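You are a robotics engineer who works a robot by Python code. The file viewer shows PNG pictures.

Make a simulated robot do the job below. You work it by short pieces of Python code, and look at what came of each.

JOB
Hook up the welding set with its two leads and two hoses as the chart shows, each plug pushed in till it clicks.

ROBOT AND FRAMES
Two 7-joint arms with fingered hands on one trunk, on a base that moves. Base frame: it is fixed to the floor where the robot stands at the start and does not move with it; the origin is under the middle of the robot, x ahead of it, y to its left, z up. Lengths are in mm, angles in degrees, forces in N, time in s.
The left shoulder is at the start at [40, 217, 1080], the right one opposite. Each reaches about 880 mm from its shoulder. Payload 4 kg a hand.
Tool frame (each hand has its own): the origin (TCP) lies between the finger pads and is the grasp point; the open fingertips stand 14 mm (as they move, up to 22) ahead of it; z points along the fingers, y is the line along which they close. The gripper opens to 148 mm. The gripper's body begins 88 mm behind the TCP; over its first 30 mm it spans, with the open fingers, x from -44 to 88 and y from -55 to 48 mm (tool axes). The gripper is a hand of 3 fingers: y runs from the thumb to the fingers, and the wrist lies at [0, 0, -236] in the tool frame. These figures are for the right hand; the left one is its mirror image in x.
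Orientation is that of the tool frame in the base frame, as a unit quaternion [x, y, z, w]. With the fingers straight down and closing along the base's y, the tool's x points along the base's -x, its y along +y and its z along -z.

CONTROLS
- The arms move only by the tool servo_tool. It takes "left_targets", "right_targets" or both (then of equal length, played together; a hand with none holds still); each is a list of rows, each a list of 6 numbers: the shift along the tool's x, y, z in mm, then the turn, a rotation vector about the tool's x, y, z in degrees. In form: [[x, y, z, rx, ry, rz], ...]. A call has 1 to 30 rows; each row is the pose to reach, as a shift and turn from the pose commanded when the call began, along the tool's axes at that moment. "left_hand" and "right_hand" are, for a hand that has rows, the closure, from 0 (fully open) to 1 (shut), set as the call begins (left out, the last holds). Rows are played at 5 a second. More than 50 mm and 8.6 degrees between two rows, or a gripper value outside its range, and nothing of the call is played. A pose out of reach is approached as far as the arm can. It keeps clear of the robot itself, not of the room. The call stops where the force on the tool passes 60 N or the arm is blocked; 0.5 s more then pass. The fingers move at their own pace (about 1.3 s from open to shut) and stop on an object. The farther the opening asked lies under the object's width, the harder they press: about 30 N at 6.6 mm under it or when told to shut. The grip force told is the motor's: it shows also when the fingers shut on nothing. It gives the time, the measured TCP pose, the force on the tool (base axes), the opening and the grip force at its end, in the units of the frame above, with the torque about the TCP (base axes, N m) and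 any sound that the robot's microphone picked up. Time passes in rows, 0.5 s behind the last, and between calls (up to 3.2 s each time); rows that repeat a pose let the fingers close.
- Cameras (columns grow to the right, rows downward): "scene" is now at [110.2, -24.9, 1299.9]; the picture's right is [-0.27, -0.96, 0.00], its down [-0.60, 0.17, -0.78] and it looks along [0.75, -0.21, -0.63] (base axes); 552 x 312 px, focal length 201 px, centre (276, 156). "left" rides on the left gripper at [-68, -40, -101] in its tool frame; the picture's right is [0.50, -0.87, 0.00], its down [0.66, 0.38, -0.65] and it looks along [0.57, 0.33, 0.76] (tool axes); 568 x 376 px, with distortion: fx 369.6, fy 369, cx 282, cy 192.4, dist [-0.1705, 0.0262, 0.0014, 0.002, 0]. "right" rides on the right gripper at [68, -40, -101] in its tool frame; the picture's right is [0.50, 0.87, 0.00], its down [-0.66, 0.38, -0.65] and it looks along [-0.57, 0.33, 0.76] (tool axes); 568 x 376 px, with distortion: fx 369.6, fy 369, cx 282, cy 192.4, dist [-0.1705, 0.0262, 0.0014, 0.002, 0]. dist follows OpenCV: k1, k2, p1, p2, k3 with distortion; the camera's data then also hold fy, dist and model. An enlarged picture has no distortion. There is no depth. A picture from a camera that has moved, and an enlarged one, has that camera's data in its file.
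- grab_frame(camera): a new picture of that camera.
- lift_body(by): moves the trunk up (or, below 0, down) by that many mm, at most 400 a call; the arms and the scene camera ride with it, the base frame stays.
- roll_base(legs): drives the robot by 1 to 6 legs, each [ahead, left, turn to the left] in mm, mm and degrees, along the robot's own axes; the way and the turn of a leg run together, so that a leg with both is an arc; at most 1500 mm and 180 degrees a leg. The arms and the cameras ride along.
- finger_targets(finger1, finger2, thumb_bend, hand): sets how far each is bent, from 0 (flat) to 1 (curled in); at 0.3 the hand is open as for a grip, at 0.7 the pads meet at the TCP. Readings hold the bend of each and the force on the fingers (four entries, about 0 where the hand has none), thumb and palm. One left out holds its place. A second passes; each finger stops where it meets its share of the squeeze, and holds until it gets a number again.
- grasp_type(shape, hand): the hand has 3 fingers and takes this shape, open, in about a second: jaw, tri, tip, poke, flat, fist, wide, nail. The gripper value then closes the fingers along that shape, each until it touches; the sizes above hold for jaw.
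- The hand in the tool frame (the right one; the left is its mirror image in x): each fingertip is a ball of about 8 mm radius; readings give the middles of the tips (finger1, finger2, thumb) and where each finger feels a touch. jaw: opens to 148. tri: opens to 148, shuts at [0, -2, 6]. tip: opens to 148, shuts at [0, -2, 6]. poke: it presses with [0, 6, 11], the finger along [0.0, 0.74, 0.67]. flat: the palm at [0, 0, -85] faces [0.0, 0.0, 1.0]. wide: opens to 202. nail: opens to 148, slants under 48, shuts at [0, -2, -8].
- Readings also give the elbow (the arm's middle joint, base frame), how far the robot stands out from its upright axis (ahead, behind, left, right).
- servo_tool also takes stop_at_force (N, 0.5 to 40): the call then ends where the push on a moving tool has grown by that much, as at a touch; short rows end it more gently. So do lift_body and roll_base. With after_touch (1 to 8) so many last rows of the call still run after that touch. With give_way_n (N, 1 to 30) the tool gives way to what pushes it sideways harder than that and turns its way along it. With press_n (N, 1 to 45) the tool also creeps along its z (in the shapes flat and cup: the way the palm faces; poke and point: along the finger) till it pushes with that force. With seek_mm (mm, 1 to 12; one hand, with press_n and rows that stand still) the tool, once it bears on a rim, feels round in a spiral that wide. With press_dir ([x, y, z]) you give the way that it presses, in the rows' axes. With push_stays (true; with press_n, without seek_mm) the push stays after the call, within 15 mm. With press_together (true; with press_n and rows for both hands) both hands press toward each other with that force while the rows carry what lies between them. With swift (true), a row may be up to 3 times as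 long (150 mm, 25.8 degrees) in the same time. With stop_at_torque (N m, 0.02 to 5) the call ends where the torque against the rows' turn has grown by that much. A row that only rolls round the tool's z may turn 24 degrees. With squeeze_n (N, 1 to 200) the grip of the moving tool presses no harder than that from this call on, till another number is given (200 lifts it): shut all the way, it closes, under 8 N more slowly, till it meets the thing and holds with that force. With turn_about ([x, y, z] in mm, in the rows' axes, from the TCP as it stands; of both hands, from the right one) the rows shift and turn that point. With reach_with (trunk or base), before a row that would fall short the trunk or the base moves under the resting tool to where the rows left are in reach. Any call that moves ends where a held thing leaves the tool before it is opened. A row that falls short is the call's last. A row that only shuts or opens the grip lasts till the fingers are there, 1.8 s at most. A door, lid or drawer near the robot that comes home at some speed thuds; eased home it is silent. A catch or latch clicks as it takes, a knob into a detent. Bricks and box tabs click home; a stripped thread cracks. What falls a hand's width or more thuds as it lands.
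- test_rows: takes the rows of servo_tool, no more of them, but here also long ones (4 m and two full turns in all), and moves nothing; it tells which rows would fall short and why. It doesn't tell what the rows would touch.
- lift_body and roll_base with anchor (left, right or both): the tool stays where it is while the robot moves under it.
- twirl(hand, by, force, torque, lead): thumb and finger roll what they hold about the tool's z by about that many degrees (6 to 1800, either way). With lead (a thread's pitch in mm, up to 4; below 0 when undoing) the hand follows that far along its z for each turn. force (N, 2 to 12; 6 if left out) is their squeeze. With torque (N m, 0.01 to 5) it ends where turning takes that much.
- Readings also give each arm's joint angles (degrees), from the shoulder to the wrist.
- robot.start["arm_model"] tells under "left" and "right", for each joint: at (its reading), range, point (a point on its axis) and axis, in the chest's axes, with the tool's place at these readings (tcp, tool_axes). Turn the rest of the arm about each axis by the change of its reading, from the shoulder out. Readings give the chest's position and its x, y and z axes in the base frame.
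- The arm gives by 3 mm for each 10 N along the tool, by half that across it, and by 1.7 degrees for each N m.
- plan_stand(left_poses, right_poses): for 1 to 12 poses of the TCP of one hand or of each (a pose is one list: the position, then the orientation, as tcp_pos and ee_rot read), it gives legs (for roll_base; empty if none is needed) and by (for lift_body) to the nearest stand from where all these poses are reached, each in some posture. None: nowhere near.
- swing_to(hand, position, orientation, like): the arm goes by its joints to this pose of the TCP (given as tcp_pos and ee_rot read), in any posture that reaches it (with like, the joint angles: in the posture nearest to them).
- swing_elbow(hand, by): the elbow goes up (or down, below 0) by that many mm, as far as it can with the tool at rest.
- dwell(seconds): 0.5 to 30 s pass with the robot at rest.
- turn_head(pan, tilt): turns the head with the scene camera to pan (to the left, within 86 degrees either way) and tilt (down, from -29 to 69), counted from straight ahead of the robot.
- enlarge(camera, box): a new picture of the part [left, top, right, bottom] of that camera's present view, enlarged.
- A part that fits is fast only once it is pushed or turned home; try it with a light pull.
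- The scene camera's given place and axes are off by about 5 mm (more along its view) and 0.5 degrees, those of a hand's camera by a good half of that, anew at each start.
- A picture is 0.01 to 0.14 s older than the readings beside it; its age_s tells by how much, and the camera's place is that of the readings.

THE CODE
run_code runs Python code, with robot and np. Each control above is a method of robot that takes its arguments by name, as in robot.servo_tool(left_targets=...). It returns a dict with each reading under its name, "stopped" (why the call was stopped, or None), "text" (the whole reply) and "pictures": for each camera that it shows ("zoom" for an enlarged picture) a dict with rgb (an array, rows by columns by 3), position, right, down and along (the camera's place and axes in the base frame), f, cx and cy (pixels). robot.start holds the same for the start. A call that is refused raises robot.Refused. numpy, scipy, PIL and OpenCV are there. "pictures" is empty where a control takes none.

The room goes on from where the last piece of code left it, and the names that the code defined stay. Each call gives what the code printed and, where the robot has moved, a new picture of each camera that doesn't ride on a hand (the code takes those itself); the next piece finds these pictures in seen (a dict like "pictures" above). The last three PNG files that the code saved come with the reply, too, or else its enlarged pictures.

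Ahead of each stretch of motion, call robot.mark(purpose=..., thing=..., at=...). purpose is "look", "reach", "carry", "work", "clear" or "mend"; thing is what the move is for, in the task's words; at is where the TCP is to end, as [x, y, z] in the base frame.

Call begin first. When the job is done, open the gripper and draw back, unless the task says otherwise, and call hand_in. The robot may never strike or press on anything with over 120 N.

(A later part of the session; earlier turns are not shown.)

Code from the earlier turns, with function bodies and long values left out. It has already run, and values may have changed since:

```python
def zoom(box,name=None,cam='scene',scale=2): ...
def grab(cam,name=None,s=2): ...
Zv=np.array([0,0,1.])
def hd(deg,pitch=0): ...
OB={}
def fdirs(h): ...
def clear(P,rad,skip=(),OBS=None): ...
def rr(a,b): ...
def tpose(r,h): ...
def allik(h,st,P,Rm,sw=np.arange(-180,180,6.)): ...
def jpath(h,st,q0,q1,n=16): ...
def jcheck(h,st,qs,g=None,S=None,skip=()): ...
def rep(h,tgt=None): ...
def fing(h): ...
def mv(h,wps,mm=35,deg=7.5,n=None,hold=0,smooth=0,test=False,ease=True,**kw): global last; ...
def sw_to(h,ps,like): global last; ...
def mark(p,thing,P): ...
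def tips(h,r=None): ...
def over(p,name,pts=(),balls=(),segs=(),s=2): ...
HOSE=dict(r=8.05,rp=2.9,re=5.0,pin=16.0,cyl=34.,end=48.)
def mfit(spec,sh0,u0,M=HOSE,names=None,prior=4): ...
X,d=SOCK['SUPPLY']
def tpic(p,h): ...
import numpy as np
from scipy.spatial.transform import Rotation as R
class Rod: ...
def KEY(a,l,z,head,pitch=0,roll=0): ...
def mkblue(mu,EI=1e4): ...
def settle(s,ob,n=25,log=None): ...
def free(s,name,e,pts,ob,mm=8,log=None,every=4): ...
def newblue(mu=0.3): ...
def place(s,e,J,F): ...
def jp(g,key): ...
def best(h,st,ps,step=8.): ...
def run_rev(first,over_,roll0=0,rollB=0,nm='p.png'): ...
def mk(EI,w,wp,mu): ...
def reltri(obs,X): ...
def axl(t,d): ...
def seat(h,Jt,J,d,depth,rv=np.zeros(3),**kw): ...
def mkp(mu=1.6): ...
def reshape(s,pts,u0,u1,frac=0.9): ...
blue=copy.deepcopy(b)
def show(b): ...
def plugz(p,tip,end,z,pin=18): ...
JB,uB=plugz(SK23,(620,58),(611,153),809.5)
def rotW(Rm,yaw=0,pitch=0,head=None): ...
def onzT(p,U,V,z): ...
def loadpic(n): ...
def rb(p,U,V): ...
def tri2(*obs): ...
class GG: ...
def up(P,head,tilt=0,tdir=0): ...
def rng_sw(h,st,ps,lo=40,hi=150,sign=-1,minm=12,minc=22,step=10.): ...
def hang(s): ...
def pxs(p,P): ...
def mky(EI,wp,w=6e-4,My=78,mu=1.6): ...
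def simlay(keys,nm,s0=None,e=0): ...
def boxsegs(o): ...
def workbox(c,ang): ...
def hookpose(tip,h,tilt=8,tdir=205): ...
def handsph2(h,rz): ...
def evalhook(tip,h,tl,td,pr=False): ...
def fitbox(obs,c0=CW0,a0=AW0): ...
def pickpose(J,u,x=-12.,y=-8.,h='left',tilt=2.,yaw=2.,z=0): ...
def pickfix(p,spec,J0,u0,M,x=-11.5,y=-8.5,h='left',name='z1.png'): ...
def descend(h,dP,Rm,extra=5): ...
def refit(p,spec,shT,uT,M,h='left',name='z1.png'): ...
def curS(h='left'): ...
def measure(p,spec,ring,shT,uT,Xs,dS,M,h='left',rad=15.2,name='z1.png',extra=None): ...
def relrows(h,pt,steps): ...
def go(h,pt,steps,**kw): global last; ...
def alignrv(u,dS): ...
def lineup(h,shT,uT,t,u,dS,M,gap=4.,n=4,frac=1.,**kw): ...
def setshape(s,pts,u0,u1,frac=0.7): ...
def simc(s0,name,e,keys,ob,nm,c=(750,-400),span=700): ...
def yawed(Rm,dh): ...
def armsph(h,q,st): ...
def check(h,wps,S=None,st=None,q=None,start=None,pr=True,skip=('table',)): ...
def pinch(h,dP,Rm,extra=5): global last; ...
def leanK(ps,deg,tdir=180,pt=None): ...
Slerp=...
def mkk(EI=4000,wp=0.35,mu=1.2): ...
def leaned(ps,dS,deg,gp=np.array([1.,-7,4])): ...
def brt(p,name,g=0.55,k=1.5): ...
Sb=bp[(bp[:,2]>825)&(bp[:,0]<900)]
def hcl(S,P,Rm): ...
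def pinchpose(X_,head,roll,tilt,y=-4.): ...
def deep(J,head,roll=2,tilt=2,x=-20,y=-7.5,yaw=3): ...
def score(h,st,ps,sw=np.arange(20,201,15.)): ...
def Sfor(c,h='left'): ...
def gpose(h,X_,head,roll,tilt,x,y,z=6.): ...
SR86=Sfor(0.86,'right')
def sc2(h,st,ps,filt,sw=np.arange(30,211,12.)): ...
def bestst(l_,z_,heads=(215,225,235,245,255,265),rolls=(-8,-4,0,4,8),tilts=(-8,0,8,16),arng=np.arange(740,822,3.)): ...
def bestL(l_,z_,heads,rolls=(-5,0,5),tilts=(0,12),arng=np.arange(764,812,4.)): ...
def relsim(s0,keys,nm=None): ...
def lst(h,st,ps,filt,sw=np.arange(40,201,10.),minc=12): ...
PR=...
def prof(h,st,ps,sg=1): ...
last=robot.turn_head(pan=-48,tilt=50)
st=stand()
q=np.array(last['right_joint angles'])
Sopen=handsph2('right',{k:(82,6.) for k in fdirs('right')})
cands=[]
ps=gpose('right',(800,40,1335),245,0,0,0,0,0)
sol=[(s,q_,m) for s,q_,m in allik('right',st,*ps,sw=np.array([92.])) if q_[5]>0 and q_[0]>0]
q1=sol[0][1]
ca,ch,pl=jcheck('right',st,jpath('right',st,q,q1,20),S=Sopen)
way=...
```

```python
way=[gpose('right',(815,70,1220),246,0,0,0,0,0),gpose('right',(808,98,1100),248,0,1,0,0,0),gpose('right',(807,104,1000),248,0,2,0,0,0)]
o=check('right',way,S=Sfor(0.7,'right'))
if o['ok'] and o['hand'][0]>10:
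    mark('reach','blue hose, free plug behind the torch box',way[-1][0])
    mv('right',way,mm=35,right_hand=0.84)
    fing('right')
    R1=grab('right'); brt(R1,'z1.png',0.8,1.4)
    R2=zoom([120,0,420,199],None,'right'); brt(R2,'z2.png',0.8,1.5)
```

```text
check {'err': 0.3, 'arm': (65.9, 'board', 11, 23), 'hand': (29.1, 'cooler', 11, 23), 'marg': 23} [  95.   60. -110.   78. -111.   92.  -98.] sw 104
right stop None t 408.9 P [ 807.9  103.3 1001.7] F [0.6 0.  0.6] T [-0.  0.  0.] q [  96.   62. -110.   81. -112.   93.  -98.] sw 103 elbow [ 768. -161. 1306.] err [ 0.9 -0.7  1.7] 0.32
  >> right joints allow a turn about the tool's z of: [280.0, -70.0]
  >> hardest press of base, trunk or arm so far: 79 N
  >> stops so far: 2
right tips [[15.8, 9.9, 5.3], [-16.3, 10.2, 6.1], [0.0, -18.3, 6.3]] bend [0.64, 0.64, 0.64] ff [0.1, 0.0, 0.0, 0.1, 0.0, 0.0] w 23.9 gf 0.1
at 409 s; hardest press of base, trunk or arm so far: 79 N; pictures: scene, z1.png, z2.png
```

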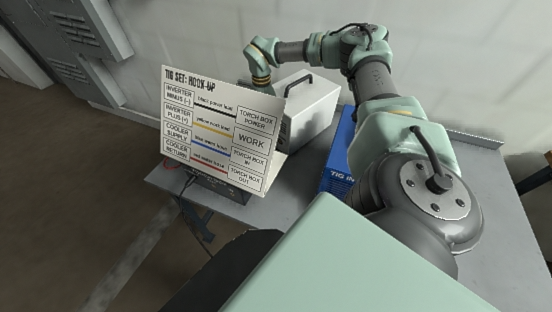

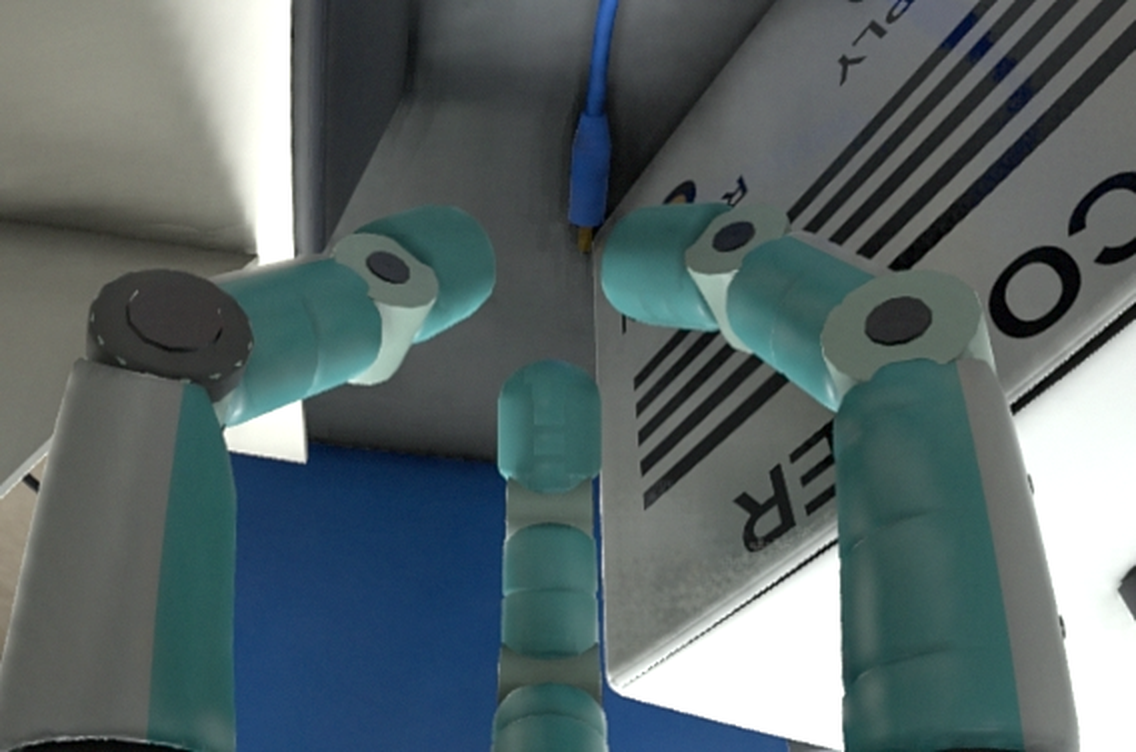

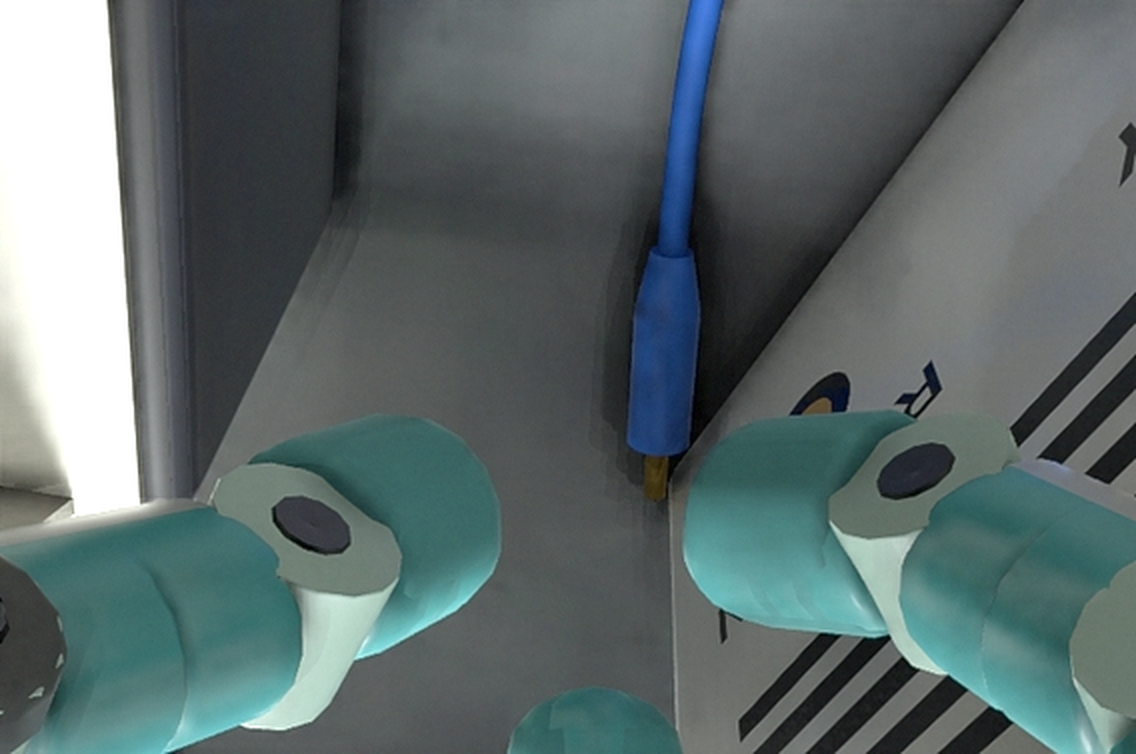

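```python
print('cooler bottom',[onzT(R2,U,V,804).round(1) for U,V in [(672,470),(800,297),(900,160),(1020,3)]])
print('cooler top',[onzT(R1,U,V,1019).round(1) for U,V in [(614,692),(740,612),(1020,420),(1130,310)]])
print('plate',[onzT(R1,306,462,936).round(1)]+[onzT(R2,U,V,936).round(1) for U,V in [(109,10),(138,490)]])
print('torch top edge',[onzT(R2,U,V,926).round(1) for U,V in [(180,10),(195,490)]],'bottom',[onzT(R2,U,V,804).round(1) for U,V in [(333,200),(342,10)]])
def corners(o):
    _,c,A,hs=o; return [ (c+A@(hs*np.array([i,j,1]))).round(1)[:2].tolist() for i in (-1,1) for j in (-1,1)]
print(corners(OB['cooler']),corners(OB['chartbase']),corners(OB['torch']))
spec=dict(sh=[(630,447),(645,454),(665,456),(688,450)],side=[(633,320),(628,435),(700,315),(691,440)],pin=[(644,465),(645,492),(669,465),(667,492)],tiprim=[(656,500)],rear=[(652,250),(693,252)])
sh,uB=mfit([(R2,spec)],JB+hd(275)*48,hd(275),M=HOSE,names=['z1.png']); JBn=sh-48*uB; print(JBn,plugz(R2,(656,498),(673,254),809.5))
print([onzT(R2,U,V,z_).round(1) for U,V,z_ in [(677,200,808),(690,100,807),(704,5,806.5)]])
```

```text
cooler bottom [array([832.4,   8.6, 804. ]), array([854.9,  60.2, 804. ]), array([869.6,  94.4, 804. ]), array([885.2, 128.3, 804. ])]
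cooler top [array([ 834.6,    4.7, 1019. ]), array([ 854.1,   47.8, 1019. ]), array([ 883.7,  111.6, 1019. ]), array([ 889.6,  136.2, 1019. ])]
plate [array([733.2, -16.8, 936. ]), array([741.6, 136.2, 936. ]), array([737.7,  70.1, 936. ])]
torch top edge [array([747. , 134.7, 926. ]), array([743.2,  64.7, 926. ])] bottom [array([743.2,  66.8, 804. ]), array([745.5, 106.6, 804. ])]
[[834.5, 8.0], [1115.7, -115.3], [920.0, 203.0], [1201.2, 79.7]] [[543.6, -11.0], [734.4, -20.3], [564.0, 409.0], [754.8, 399.7]] [[547.5, 68.0], [743.3, 59.3], [559.0, 326.0], [754.8, 317.3]]
fit res [0.2, 0.1, 0.1, 0.3, 0.1, 0.1, 0.3, 0.1, 0.5, 0.2, 0.1, 0.1, 0.3, 0.3, 0.0] sd [0.3 1.7 2.8 0.  0. ]
sh [826.7  21.4 812.7] (275.8, 3.9) moved [-1.5 -1.5  3.2]
tip [829.    2.8 809.5] junction [822.4  68.1 809.5] len 65.6 (275.8, 0.0)
[821.9  69.  809.4] (array([822.4,  68.1, 809.5]), array([ 0.1, -1. ,  0. ]))
[array([821.3,  79.8, 808. ]), array([820.6, 100.8, 807. ]), array([820.2, 119. , 806.5])]
at 409 s; hardest press of base, trunk or arm so far: 79 N; pictures: z1.png
```

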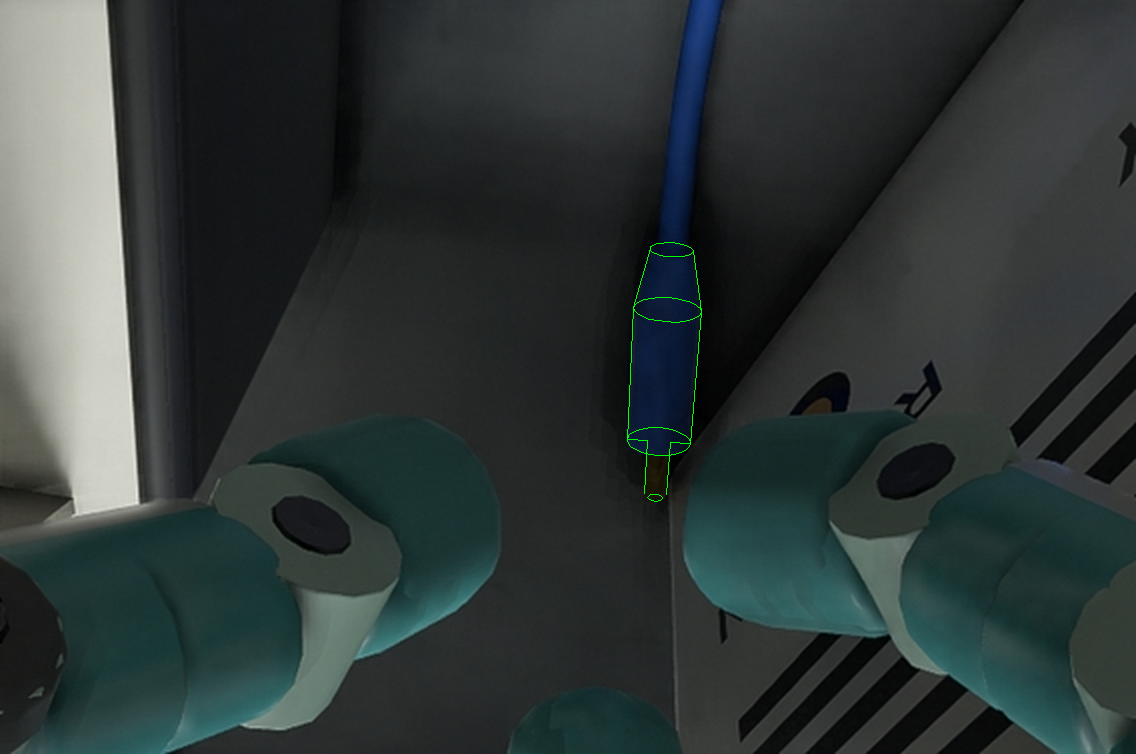

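```python
T_=tips('right'); over(R2,'z1.png',balls=[(t_,8) for t_ in T_])
JB=np.array([822.6,68.5,809.3]); uB=hd(275.6)
cab=np.array([[822.6,68.5,809.3],[821.8,80,808.3],[821.3,100,807],[821,119,806.5],[823,150,806]])
cabp=np.vstack([np.linspace(cab[i],cab[i+1],8) for i in range(4)]); cabr=np.full(len(cabp),3.8)
ss=np.linspace(0,48,17); cabp=np.vstack([cabp,JB+ss[:,None]*uB]); cabr=np.r_[cabr,np.interp(ss,[0,14,48],[5,8,8])]
JA=np.array([854.7,172.6,860]); ss=np.linspace(0,48,9); Ap=JA+ss[:,None]*d; Ar=np.interp(ss,[0,14,48],[5,8,8])
def full(S,P,Rm,desc=True):
    W=P+S[:,:3]@Rm.T; c=min(clear(W+[0,0,dz],S[:,3],skip=('table',)) for dz in ((0,20,40,60,80,110) if desc else (0,)))
    da=(np.linalg.norm(W[:,None]-Ap[None],axis=2)-S[:,3:4]-Ar).min(); ds=(np.linalg.norm(W[:,None]-Sb[None],axis=2)-S[:,3:4]-4).min()
    return c,round(da,1),round(ds,1)
def tipcl(S,P,Rm):
    W=(P+S[:,:3]@Rm.T)[[0,7,14]]; return (np.linalg.norm(W[:,None,:2]-cabp[None,:,:2],axis=2)-8-cabr).min(1)
for l_ in (84,90,96,102):
    b=[]
    for cl in (0.78,0.81,0.84):
        S_=Sfor(cl,'right')
        for head in (250,256,262,268):
            for roll in (6,10,14):
                for tilt in (0,6):
                    for y in (-12,-10,-8,-6,-4):
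                        P,Rm=gpose('right',(np.interp(l_,cab[:,1],cab[:,0]),l_,811),head,roll,tilt,0,y)
                        tc=tipcl(S_,P,Rm).min()
                        if tc<1: continue
                        c,da,ds=full(S_,P,Rm); b.append((round(min(c[0],da,ds+4),1),cl,head,roll,tilt,y,c,float(da),float(ds),round(float(tc),1)))
    b.sort(key=lambda x:-x[0]); print(l_,b[:2],[x for x in b if x[3]==10][:1])
```

```text
84 [(-4.0, 0.81, 268, 14, 6, -8, (-4.0, 'torch', 32), 21.0, 25.0, 1.3), (-4.8, 0.78, 268, 14, 6, -8, (-4.8, 'cooler', 11), 19.5, 23.5, 1.7)] [(-7.1, 0.78, 262, 10, 6, -10, (-7.1, 'cooler', 11), 18.2, 22.5, 1.1)]
90 [(-0.8, 0.78, 262, 14, 6, -10, (-0.8, 'cooler', 11), 13.8, 18.1, 1.7), (-1.3, 0.78, 262, 14, 0, -8, (-1.3, 'cooler', 11), 19.3, 23.6, 1.0)] [(-1.7, 0.84, 268, 10, 6, -6, (-1.7, 'cooler', 11), 17.2, 20.8, 1.1)]
96 [(4.6, 0.81, 262, 14, 6, -8, (4.6, 'cooler', 11), 10.8, 15.0, 1.5), (3.6, 0.78, 262, 14, 6, -8, (3.6, 'cooler', 11), 9.2, 13.5, 2.3)] [(1.5, 0.78, 256, 10, 6, -10, (1.5, 'cooler', 11), 9.2, 13.5, 1.4)]
102 [(7.0, 0.78, 256, 14, 0, -8, (7.0, 'torch', 25), 9.7, 14.2, 1.3), (6.0, 0.78, 256, 14, 0, -10, (6.0, 'cooler', 11), 9.3, 13.6, 1.4)] [(5.3, 0.81, 262, 10, 6, -6, (5.3, 'cooler', 11), 5.5, 9.3, 1.3)]
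at 409 s; hardest press of base, trunk or arm so far: 79 N; pictures: z1.png
```

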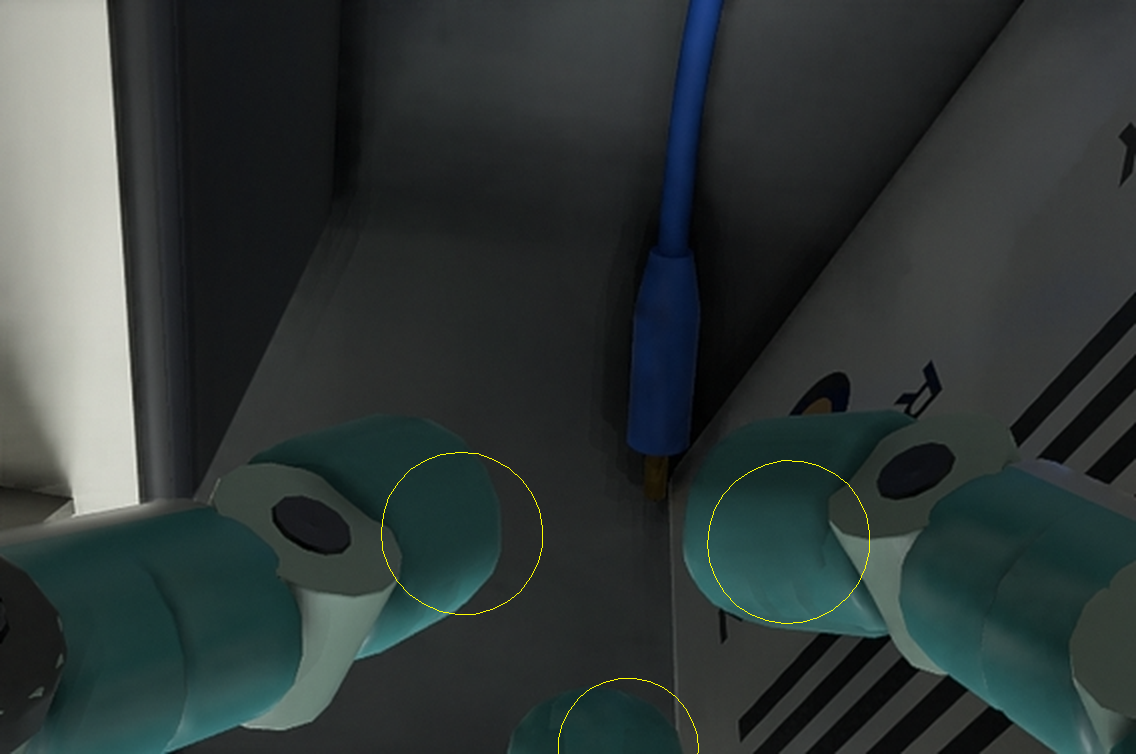

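```python
_tpic0=tpic
def fixR(p):
    p=dict(p); p['pos0']=np.array(p['position'],float); p['position']=p['pos0']+2.7*np.array(p['right'])-0.4*np.array(p['down']); return p
def tpic(p,h):
    if 'pos0' in p: p=dict(p); p['position']=p['pos0']
    return _tpic0(p,h)
for k in ('torch','chartbase'):
    o=OB[k]; OB[k]=(o[0],o[1]+np.array([1.5,0,0]),o[2],o[3])
cab[:,0]+=2.6; JB=JB+[2.6,0,0]
cabp=np.vstack([np.linspace(cab[i],cab[i+1],8) for i in range(4)]); cabr=np.full(len(cabp),3.8)
ss=np.linspace(0,48,17); cabp=np.vstack([cabp,JB+ss[:,None]*uB]); cabr=np.r_[cabr,np.interp(ss,[0,14,48],[5,8,8])]
for tgt in [(803,88,250),(806,105,250),(806,120,250)]:
    r_=relsim(blue,[KEY(812,72,812,260),KEY(tgt[0],tgt[1],812,tgt[2])],'z1.png')
for head in (240,248,256,264):
    row=[]
    for lT in (70,78,86,94,102):
        b=[]
        for a_ in range(796,830,2):
            for roll in (0,2):
                for tilt in (2,6):
                    c,da,ds=full(Sfor(0.79,'right'),*gpose('right',(a_,lT,809.5),head,roll,tilt,0,-7),desc=False); b.append((round(float(min(c[0],da)),1),a_,roll,tilt))
        row.append((lT,)+max(b))
    print(head,row)
```

```text
J [812.  72. 812.] dir (260.0, 0.0) F [-0.  -0.2 -0.2] M(roll,pitch,yaw) [-11.  -3.   9.] max 15 0.3 contacts ['table'] self 0
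J [803.  88. 812.] dir (250.0, 0.0) F [-0.1 -0.4 -0.2] M(roll,pitch,yaw) [-11.  -1.  12.] max 16 0.4 contacts [] self 0
settled: ends [(array([855., 173., 860.]), (336.3, 0.0)), (array([825.,  63., 809.]), (275.7, 2.5))] {'A': (array([ 0. ,  0. , -0.3]), array([-3., -7., -0.]))} ['table'] 0
J [812.  72. 812.] dir (260.0, 0.0) F [-0.  -0.2 -0.2] M(roll,pitch,yaw) [-11.  -3.   9.] max 15 0.3 contacts ['table'] self 0
J [806. 105. 812.] dir (250.0, 0.0) F [-0.  -0.6 -0.2] M(roll,pitch,yaw) [-12.   2.   9.] max 15 0.7 contacts [] self 0
settled: ends [(array([855., 173., 860.]), (336.3, 0.0)), (array([825.,  63., 809.]), (276.0, 2.5))] {'A': (array([ 0. ,  0. , -0.3]), array([-3., -7., -0.]))} ['table'] 0
J [812.  72. 812.] dir (260.0, 0.0) F [-0.  -0.2 -0.2] M(roll,pitch,yaw) [-11.  -3.   9.] max 15 0.3 contacts ['table'] self 0
J [806. 120. 812.] dir (250.0, 0.0) F [ 0.  -0.8 -0.2] M(roll,pitch,yaw) [-13.   4.   5.] max 15 0.8 contacts ['torch'] self 0
settled: ends [(array([855., 173., 860.]), (336.3, 0.0)), (array([825.,  64., 809.]), (275.6, 2.5))] {'A': (array([ 0. ,  0. , -0.3]), array([-3., -7., -1.]))} ['table'] 0
240 [(70, 3.5, 804, 2, 6), (78, 4.9, 806, 2, 6), (86, 6.5, 808, 2, 2), (94, 8.1, 810, 2, 2), (102, 9.5, 812, 2, 2)]
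248 [(70, 3.3, 806, 2, 6), (78, 5.0, 808, 2, 6), (86, 6.6, 810, 2, 6), (94, 8.2, 812, 2, 6), (102, 9.6, 814, 2, 6)]
256 [(70, 0.9, 806, 2, 6), (78, 2.4, 808, 2, 6), (86, 3.8, 810, 2, 6), (94, 5.3, 810, 0, 6), (102, 6.6, 812, 0, 6)]
264 [(70, -2.7, 804, 2, 6), (78, -1.0, 806, 2, 6), (86, 0.6, 808, 2, 6), (94, 2.2, 810, 2, 6), (102, 3.9, 812, 2, 6)]
at 409 s; hardest press of base, trunk or arm so far: 79 N; pictures: z1.png
```

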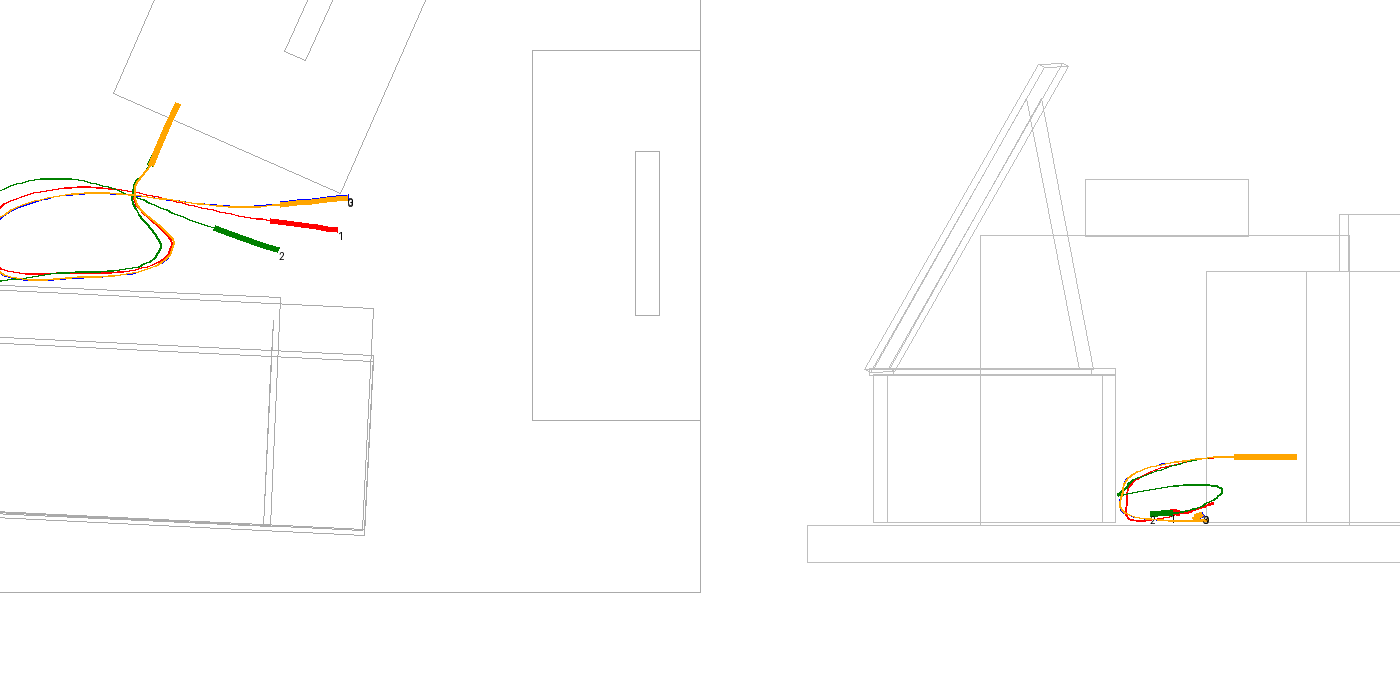

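```python
ZT=801.2
def acab(l_): return np.interp(l_,cab[:,1],cab[:,0])
out=[]
for l_ in (98,104,110):
    b=[]
    for cl in (0.79,0.82):
        S_=Sfor(cl,'right')
        for head in (248,254,260,266):
            for roll in (4,6,8,10):
                for tilt in (0,5,10):
                    for y in (-11,-9,-7,-5,-3):
                        P,Rm=gpose('right',(acab(l_),l_,810),head,roll,tilt,0,y); W=(P+S_[:,:3]@Rm.T)[[0,7,14]]
                        dz=ZT+8.5-W[:,2].min(); P=P+[0,0,dz]; W=W+[0,0,dz]
                        c3=(np.linalg.norm(W[:,None]-cabp[None],axis=2)-8-cabr).min(1); lat_=W[:,0]-acab(W[:,1])
                        if c3.min()<0.8 or lat_[2]>-8 or lat_[0]<8 or lat_[1]<6 or min(W[0,2],W[1,2])>ZT+12: continue
                        c,da,ds=full(S_,P,Rm); b.append((round(float(min(c[0],da)),1),cl,head,roll,tilt,y,c,float(da),(W[:,2]-ZT).round(1).tolist(),lat_.round(1).tolist()))
    b.sort(key=lambda x:-x[0]); print(l_); [print('   ',x) for x in b[:3]]
```

```text
98
    (7.6, 0.82, 254, 10, 10, -5, (8.1, 'cooler', 11), 7.6, [10.8, 17.2, 8.5], [20.6, 8.5, -15.1])
    (6.8, 0.79, 248, 10, 10, -9, (6.8, 'cooler', 4), 7.8, [11.1, 18.2, 8.5], [27.5, 9.8, -12.9])
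    (6.8, 0.82, 260, 10, 10, -3, (6.8, 'cooler', 11), 7.1, [10.8, 17.2, 8.5], [17.2, 8.9, -17.5])
104
    (5.4, 0.79, 248, 8, 5, -9, (6.9, 'cooler', 11), 5.4, [11.6, 15.2, 8.5], [27.4, 10.5, -13.0])
    (4.6, 0.82, 254, 8, 5, -7, (5.7, 'cooler', 11), 4.6, [11.3, 14.5, 8.5], [22.3, 10.9, -13.3])
    (4.2, 0.82, 248, 10, 10, -7, (12.0, 'cooler', 4), 4.2, [10.8, 17.2, 8.5], [23.6, 8.2, -12.8])
110
    (1.7, 0.82, 266, 6, 0, -3, (1.7, 'cooler', 11), 2.2, [11.8, 11.8, 8.5], [14.4, 11.8, -17.9])
    (1.4, 0.82, 260, 6, 0, -5, (3.4, 'cooler', 11), 1.4, [11.8, 11.8, 8.5], [18.2, 11.7, -15.7])
    (1.0, 0.82, 260, 6, 0, -7, (1.5, 'cooler', 11), 1.0, [11.8, 11.8, 8.5], [20.2, 13.6, -13.7])
at 409 s; hardest press of base, trunk or arm so far: 79 N; pictures: none, as the robot has not moved
```

```python
S78=Sfor(0.785,'right')
def onT(P,Rm,S_,gap=0.5):
    W=(P+S_[:,:3]@Rm.T)[[0,7,14]]; return P+[0,0,ZT+8+gap-W[:,2].min()],Rm
sw0=onT(*gpose('right',(824.,104,810),253,8,5,0,-8.5),S78)
swp=[onT(*gpose('right',(a_,l_,810),h_,r_,t_,0,-8.5),S78) for a_,l_,h_,r_,t_ in [(816,99,251,4.5,4),(809,86,248,2,4),(805.5,73,246,2,5)]]
for ps in [sw0]+swp:
    W=(ps[0]+S78[:,:3]@ps[1].T)[[0,7,14]]; print(ps[0].round(1),full(S78,*ps),(W[:,2]-ZT).round(1),(W[:,0]-acab(W[:,1])).round(1))
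hv=(sw0[0]+Zv*25,sw0[1])
way=[(sw0[0]+[-2,0,130],sw0[1]),(sw0[0]+[0,0,70],sw0[1]),hv]
o=check('right',way,S=S78); o2=check('right',way+[sw0]+swp,S=S78)
if o['ok'] and o['hand'][0]>4:
    mark('reach','blue hose, free plug behind the torch box',hv[0])
    mv('right',way[:1],mm=25,right_hand=0.785)
    o=check('right',way[1:],S=S78)
    if o['ok'] and not last['stopped']:
        mv('right',way[1:],mm=10,stop_at_force=4)
        fing('right')
        R1=fixR(grab('right')); brt(R1,'z1.png',0.8,1.4)
        R2=fixR(zoom([120,0,440,212],None,'right')); brt(R2,'z2.png',0.8,1.5)
```

```text
[831.4 102.3 818.5] ((3.7, 'cooler', 11), np.float64(2.9), np.float64(7.5)) [11.7 15.3  8.5] [ 26.3  12.6 -14.1]
[823.7  96.8 817.1] ((7.0, 'cooler', 11), np.float64(12.3), np.float64(16.6)) [ 9.8 12.8  8.5] [ 18.7   3.6 -22.1]
[816.8  83.3 816.3] ((6.2, 'cooler', 26), np.float64(28.4), np.float64(33.1)) [ 8.5 11.4  8.7] [ 12.1  -5.  -29.1]
[813.3  70.1 816.7] ((3.9, 'cooler', 26), np.float64(42.1), np.float64(44.6)) [ 8.5 12.2  9.1] [  8.7  -9.4 -32.8]
check {'err': 0.3, 'arm': (22.5, 'board', 7, 11), 'hand': (3.7, 'cooler', 11, 8), 'marg': 34} [  75.   49. -110.   60. -112.   76.  -99.] sw 115
check {'err': 0.3, 'arm': (11.7, 'cooler', 12, 17), 'hand': (3.7, 'cooler', 11, 8), 'marg': 34} [  70.   54. -106.   64. -107.   72.  -95.] sw 115
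at 409 s; hardest press of base, trunk or arm so far: 79 N; pictures: none, as the robot has not moved
```

```python
sw0=onT(*gpose('right',(824.,101.5,810),253,9.5,5,0,-7.5),S78)
W=(sw0[0]+S78[:,:3]@sw0[1].T)[[0,7,14]]; print(sw0[0].round(1),full(S78,*sw0),(W[:,2]-ZT).round(1),(W[:,0]-acab(W[:,1])).round(1))
hv=(sw0[0]+Zv*25,sw0[1])
way=[(sw0[0]+[-2,0,130],sw0[1]),(sw0[0]+[-1,0,70],sw0[1]),hv]
o=check('right',way,S=S78)
if o['ok'] and o['hand'][0]>4:
    mark('reach','blue hose, free plug behind the torch box',hv[0])
    mv('right',way[:1],mm=25,right_hand=0.785)
    o=check('right',way[1:],S=S78)
    if o['ok'] and not last['stopped']:
        mv('right',way[1:],mm=10,stop_at_force=4)
        fing('right')
        R1=fixR(grab('right')); brt(R1,'z1.png',0.8,1.4)
        R2=fixR(zoom([120,0,440,212],None,'right')); brt(R2,'z2.png',0.8,1.5)
```

```text
[830.3 100.1 819.1] ((5.1, 'cooler', 11), np.float64(5.4), np.float64(9.8)) [12.6 16.2  8.5] [ 25.3  11.4 -15.1]
check {'err': 0.3, 'arm': (22.4, 'board', 8, 11), 'hand': (5.1, 'cooler', 11, 12), 'marg': 33} [  75.   49. -111.   62. -114.   76.  -97.] sw 115
right stop None t 410.3 P [824.3 100.5 950.2] F [-1.4 -0.7 -0.1] T [ 0.  0. -0.] q [  91.   56. -114.   76. -118.   90.  -97.] sw 110 elbow [ 760. -128. 1286.] err [-4.   0.4  1.1] 0.49
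  >> right joints allow a turn about the tool's z of: [290.0, -70.0]
  >> hardest press of base, trunk or arm so far: 79 N
  >> stops so far: 2
check {'err': 0.2, 'arm': (23.3, 'board', 8, 7), 'hand': (5.1, 'cooler', 11, 8), 'marg': 34} [  75.   50. -110.   62. -114.   76.  -97.] sw 115
right stop None t 415.2 P [830.1 100.2 844.4] F [-0.5 -0.7  0. ] T [ 0. -0.  0.] q [  76.   50. -111.   64. -115.   77.  -96.] sw 115 elbow [ 745. -105. 1223.] err [-0.2  0.1  0.3] 0.37
  >> right joints allow a turn about the tool's z of: [280.0, -80.0]
  >> hardest press of base, trunk or arm so far: 79 N
  >> stops so far: 2
right tips [[20.2, 11.3, 6.3], [-20.9, 12.0, 5.6], [-0.2, -24.0, 5.5]] bend [0.62, 0.62, 0.61] ff [0.0, 0.0, 0.1, 0.0, 0.0, 0.0] w 32.5 gf 0.1
at 415 s; hardest press of base, trunk or arm so far: 79 N; pictures: scene, z1.png, z2.png
```

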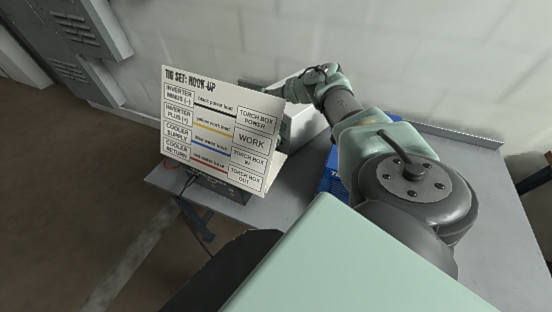

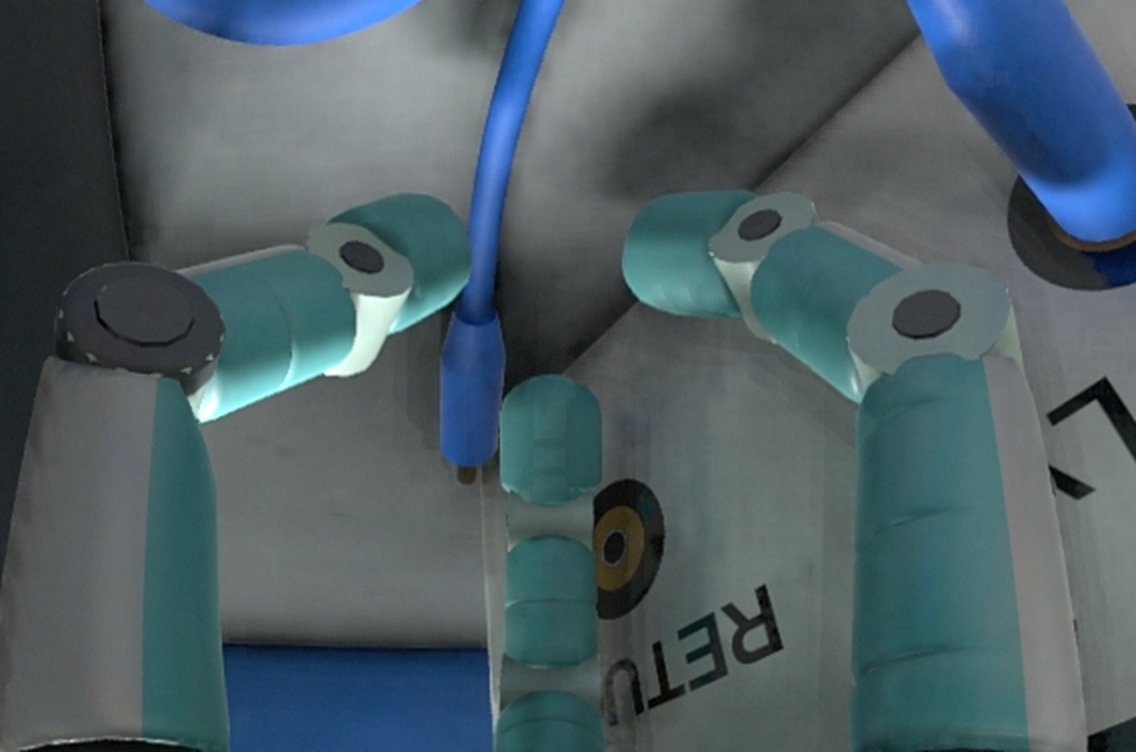

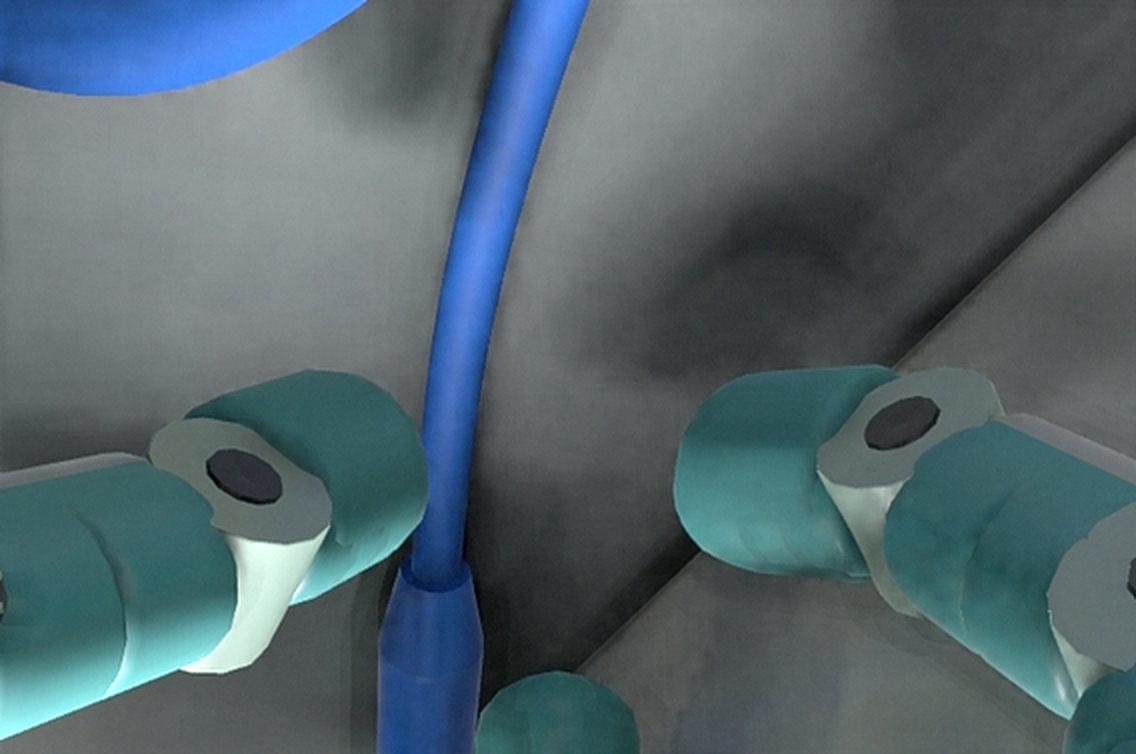

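```python
print('cable',[onzT(R2,U,V,z_).round(1) for U,V,z_ in [(436,578,809.3),(446,480,808),(463,330,807),(495,200,806.5),(548,5,806)]])
print('cooler',[onzT(R2,U,V,804).round(1) for U,V in [(585,668),(700,555),(920,345),(1130,143)]])
print('torch',[onzT(R1,U,V,804).round(1) for U,V in [(127,255),(100,10)]])
over(R2,'z1.png',balls=[(t_,8) for t_ in tips('right')])
R3=fixR(zoom([460,40,568,160],None,'right')); brt(R3,'z2.png',0.8,1.3)
T_=np.array(tips('right')); print(T_.round(1))
```

```text
cable [array([826.8,  70.8, 809.3]), array([825.8,  87.5, 808. ]), array([824.6, 109.5, 807. ]), array([825.6, 125.6, 806.5]), array([827.2, 145.7, 806. ])]
cooler [array([854.4,  48.5, 804. ]), array([865.6,  75.4, 804. ]), array([882.9, 114.7, 804. ]), array([895.4, 143.5, 804. ])]
torch [array([748.4,  76.4, 804. ]), array([751.9, 132.2, 804. ])]
[[847.7 115.3 838.3]
 [835.9  76.2 842.8]
 [808.2 106.1 835. ]]
at 415 s; hardest press of base, trunk or arm so far: 79 N; pictures: z1.png, z2.png
```

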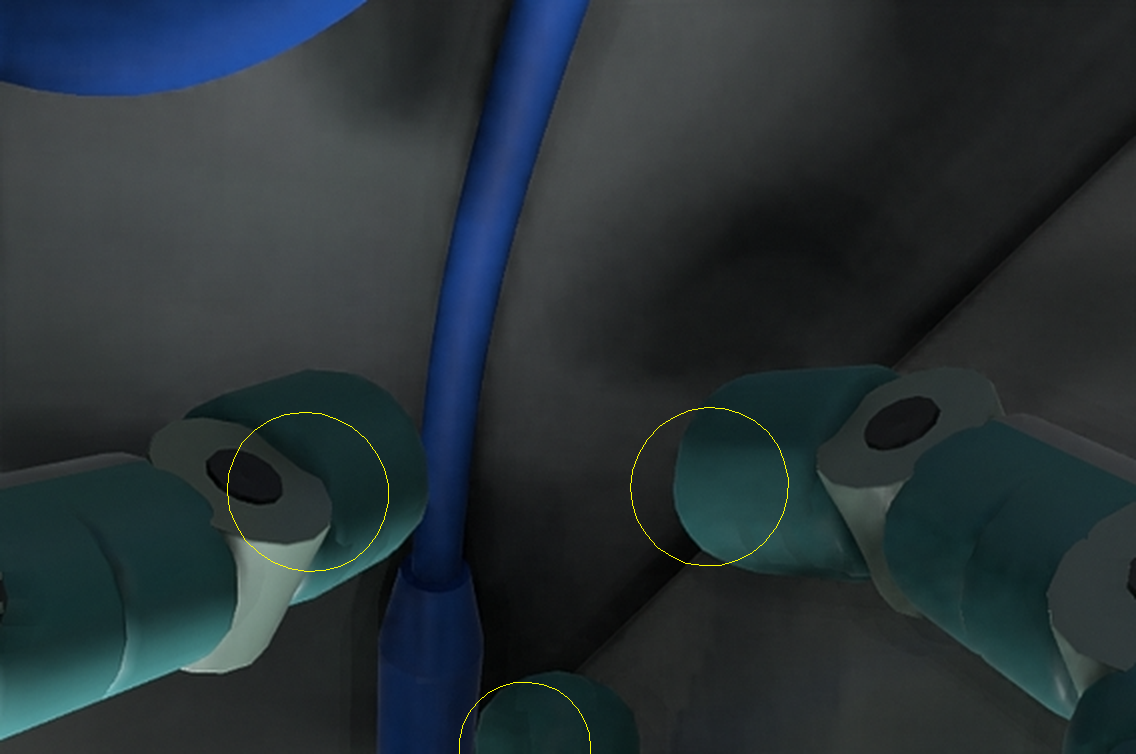

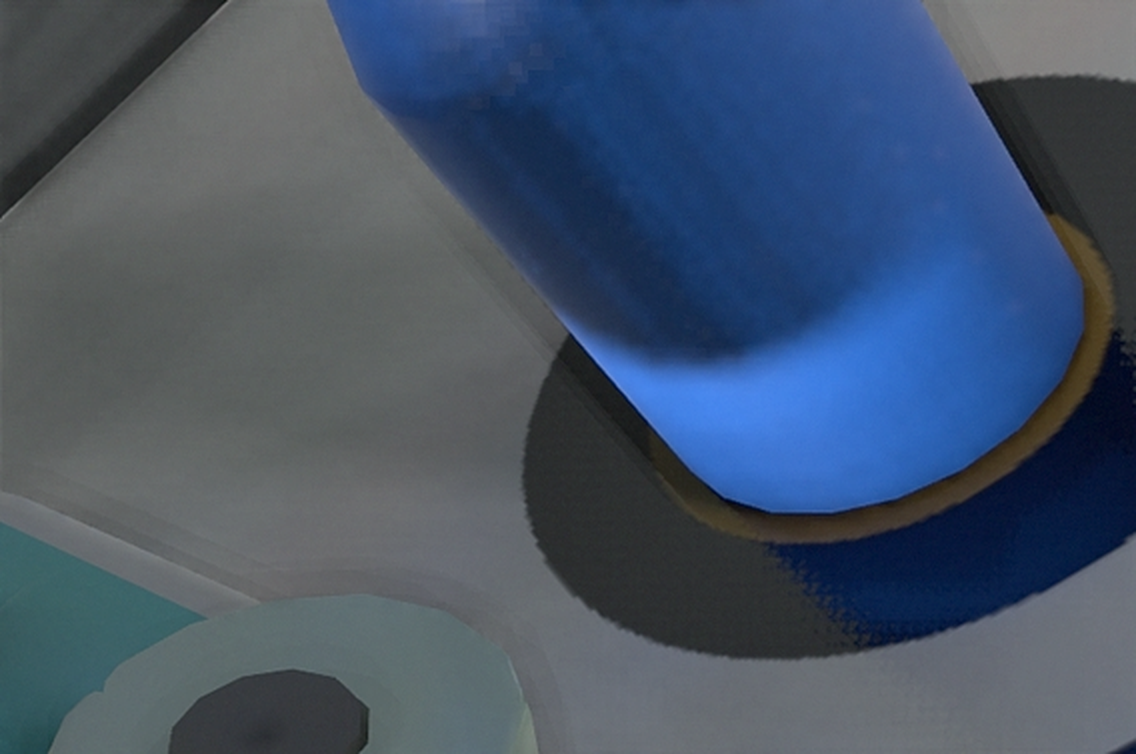

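```python
def rawR(p):
    p=dict(p); p['position']=p.pop('pos0'); return p
R2r=rawR(R2); R1r=rawR(R1); Pp,Rp=tpic(R2r,'right'); Pl,Rl=tpose(last,'right'); print(Pp-Pl,rr(Rp,Rl))
Tt=[Pp+Rp@np.array(t_) for t_ in last['right_fingertips']]
over(R2r,'z1.png',balls=[(t_,8) for t_ in Tt])
print('cable',[onzT(R2r,U,V,z_).round(1) for U,V,z_ in [(436,578,809.3),(446,480,808),(463,330,807),(495,200,806.5),(548,5,806)]])
print('cooler',[onzT(R2r,U,V,804).round(1) for U,V in [(585,668),(700,555),(920,345),(1130,143)]])
print('torch',[onzT(R1r,U,V,804).round(1) for U,V in [(127,255),(100,10)]]); print(np.array(Tt).round(1))
```

```text
[ 1.5 -0.  -0.6] 0.23766524281886833
cable [array([824.2,  69.9, 809.3]), array([823.2,  86.6, 808. ]), array([822. , 108.6, 807. ]), array([823. , 124.8, 806.5]), array([824.7, 144.8, 806. ])]
cooler [array([851.8,  47.6, 804. ]), array([863.1,  74.5, 804. ]), array([880.4, 113.9, 804. ]), array([892.8, 142.6, 804. ])]
torch [array([745.8,  75.5, 804. ]), array([749.3, 131.3, 804. ])]
[[849.3 115.2 837.7]
 [837.4  76.1 842.3]
 [809.7 106.  834.3]]
at 415 s; hardest press of base, trunk or arm so far: 79 N; pictures: z1.png
```

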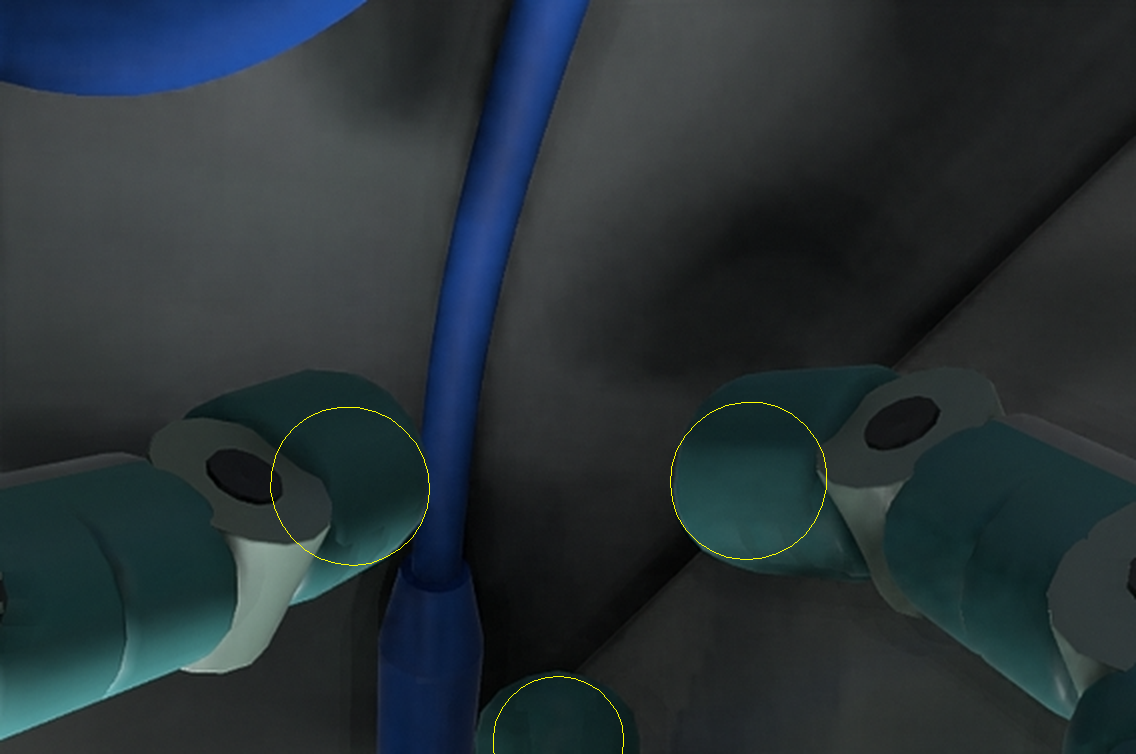

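```python
def fixR(p): return p
def now(h):
    return tpic(grab(h),h)
def goto(h,wps,mm=5,deg=3,**kw):
    "like mv, but relative to the settled pose"
    global last
    P0,R0=now(h); pts=[(P0,R0)]+list(wps); rows=[]
    for (Pa,Ra),(Pb,Rb) in zip(pts[:-1],pts[1:]):
        n=int(np.ceil(max(np.linalg.norm(Pb-Pa)/mm,rr(Ra,Rb)/deg,1e-3))); s_=Slerp([0,1],R.from_matrix([Ra,Rb]))
        for k in range(1,n+1):
            Pk=Pa+(Pb-Pa)*k/n; Rk=s_(k/n).as_matrix(); rows.append([*map(float,R0.T@(Pk-P0)),*map(float,np.degrees(R.from_matrix(R0.T@Rk).as_rotvec()))])
    hold=kw.pop('hold',0); rows+= [rows[-1]]*hold
    last=robot.servo_tool(**{h+'_targets':rows},**kw); rep(h); fing(h)
cab=np.array([[824.3,69,809.3],[823.2,86.6,808],[822,108.6,807],[823,124.8,806.5],[824.7,145,806]])
s0=(np.array([829.8,100.2,819.1]),sw0[1])
mark('reach','blue hose, free plug behind the torch box',s0[0])
goto('right',[(s0[0]+Zv*15,s0[1]),(s0[0]-Zv*4,s0[1])],mm=5,stop_at_force=2.5)
R2=zoom([120,60,440,272],None,'right'); brt(R2,'z1.png',0.8,1.5)
Pp,Rp=tpic(R2,'right'); print(Pp,np.array([Pp+Rp@np.array(t_) for t_ in last['right_fingertips']]).round(1))
```

```text
right stop stopped in row 6 (right hand): the force on the tool changed by as much as was asked; the commanded pose now lies on the row's line, as far along as the tool got t 417.2 P [828.8 100.5 818.5] F [0.2 0.5 2.3] T [ 0.  0. -0.] q [  73.   49. -109.   61. -114.   74.  -96.] sw 115 elbow [ 738. -100. 1208.] 
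  >> right_touch: [-, -, [4.2, -25.5, 14.1]]
  >> right joints allow a turn about the tool's z of: [280.0, -80.0]
  >> hardest press of base, trunk or arm so far: 79 N
  >> stops so far: 2
  >> stopped in row 6 (right hand): the force on the tool changed by as much as was asked; the commanded pose now lies on the row's line, as far along as the tool got
right tips [[20.2, 11.3, 6.3], [-20.9, 12.0, 5.6], [-0.2, -24.0, 5.5]] bend [0.62, 0.62, 0.61] ff [0.0, 0.0, 0.0, 0.0, 1.7, 0.0] w 32.5 gf 0.0
[829.2 100.  819.9] [[846.8 115.1 813.8]
 [834.9  76.  818.1]
 [807.2 106.  810.6]]
at 417 s; hardest press of base, trunk or arm so far: 79 N; pictures: scene, z1.png
```

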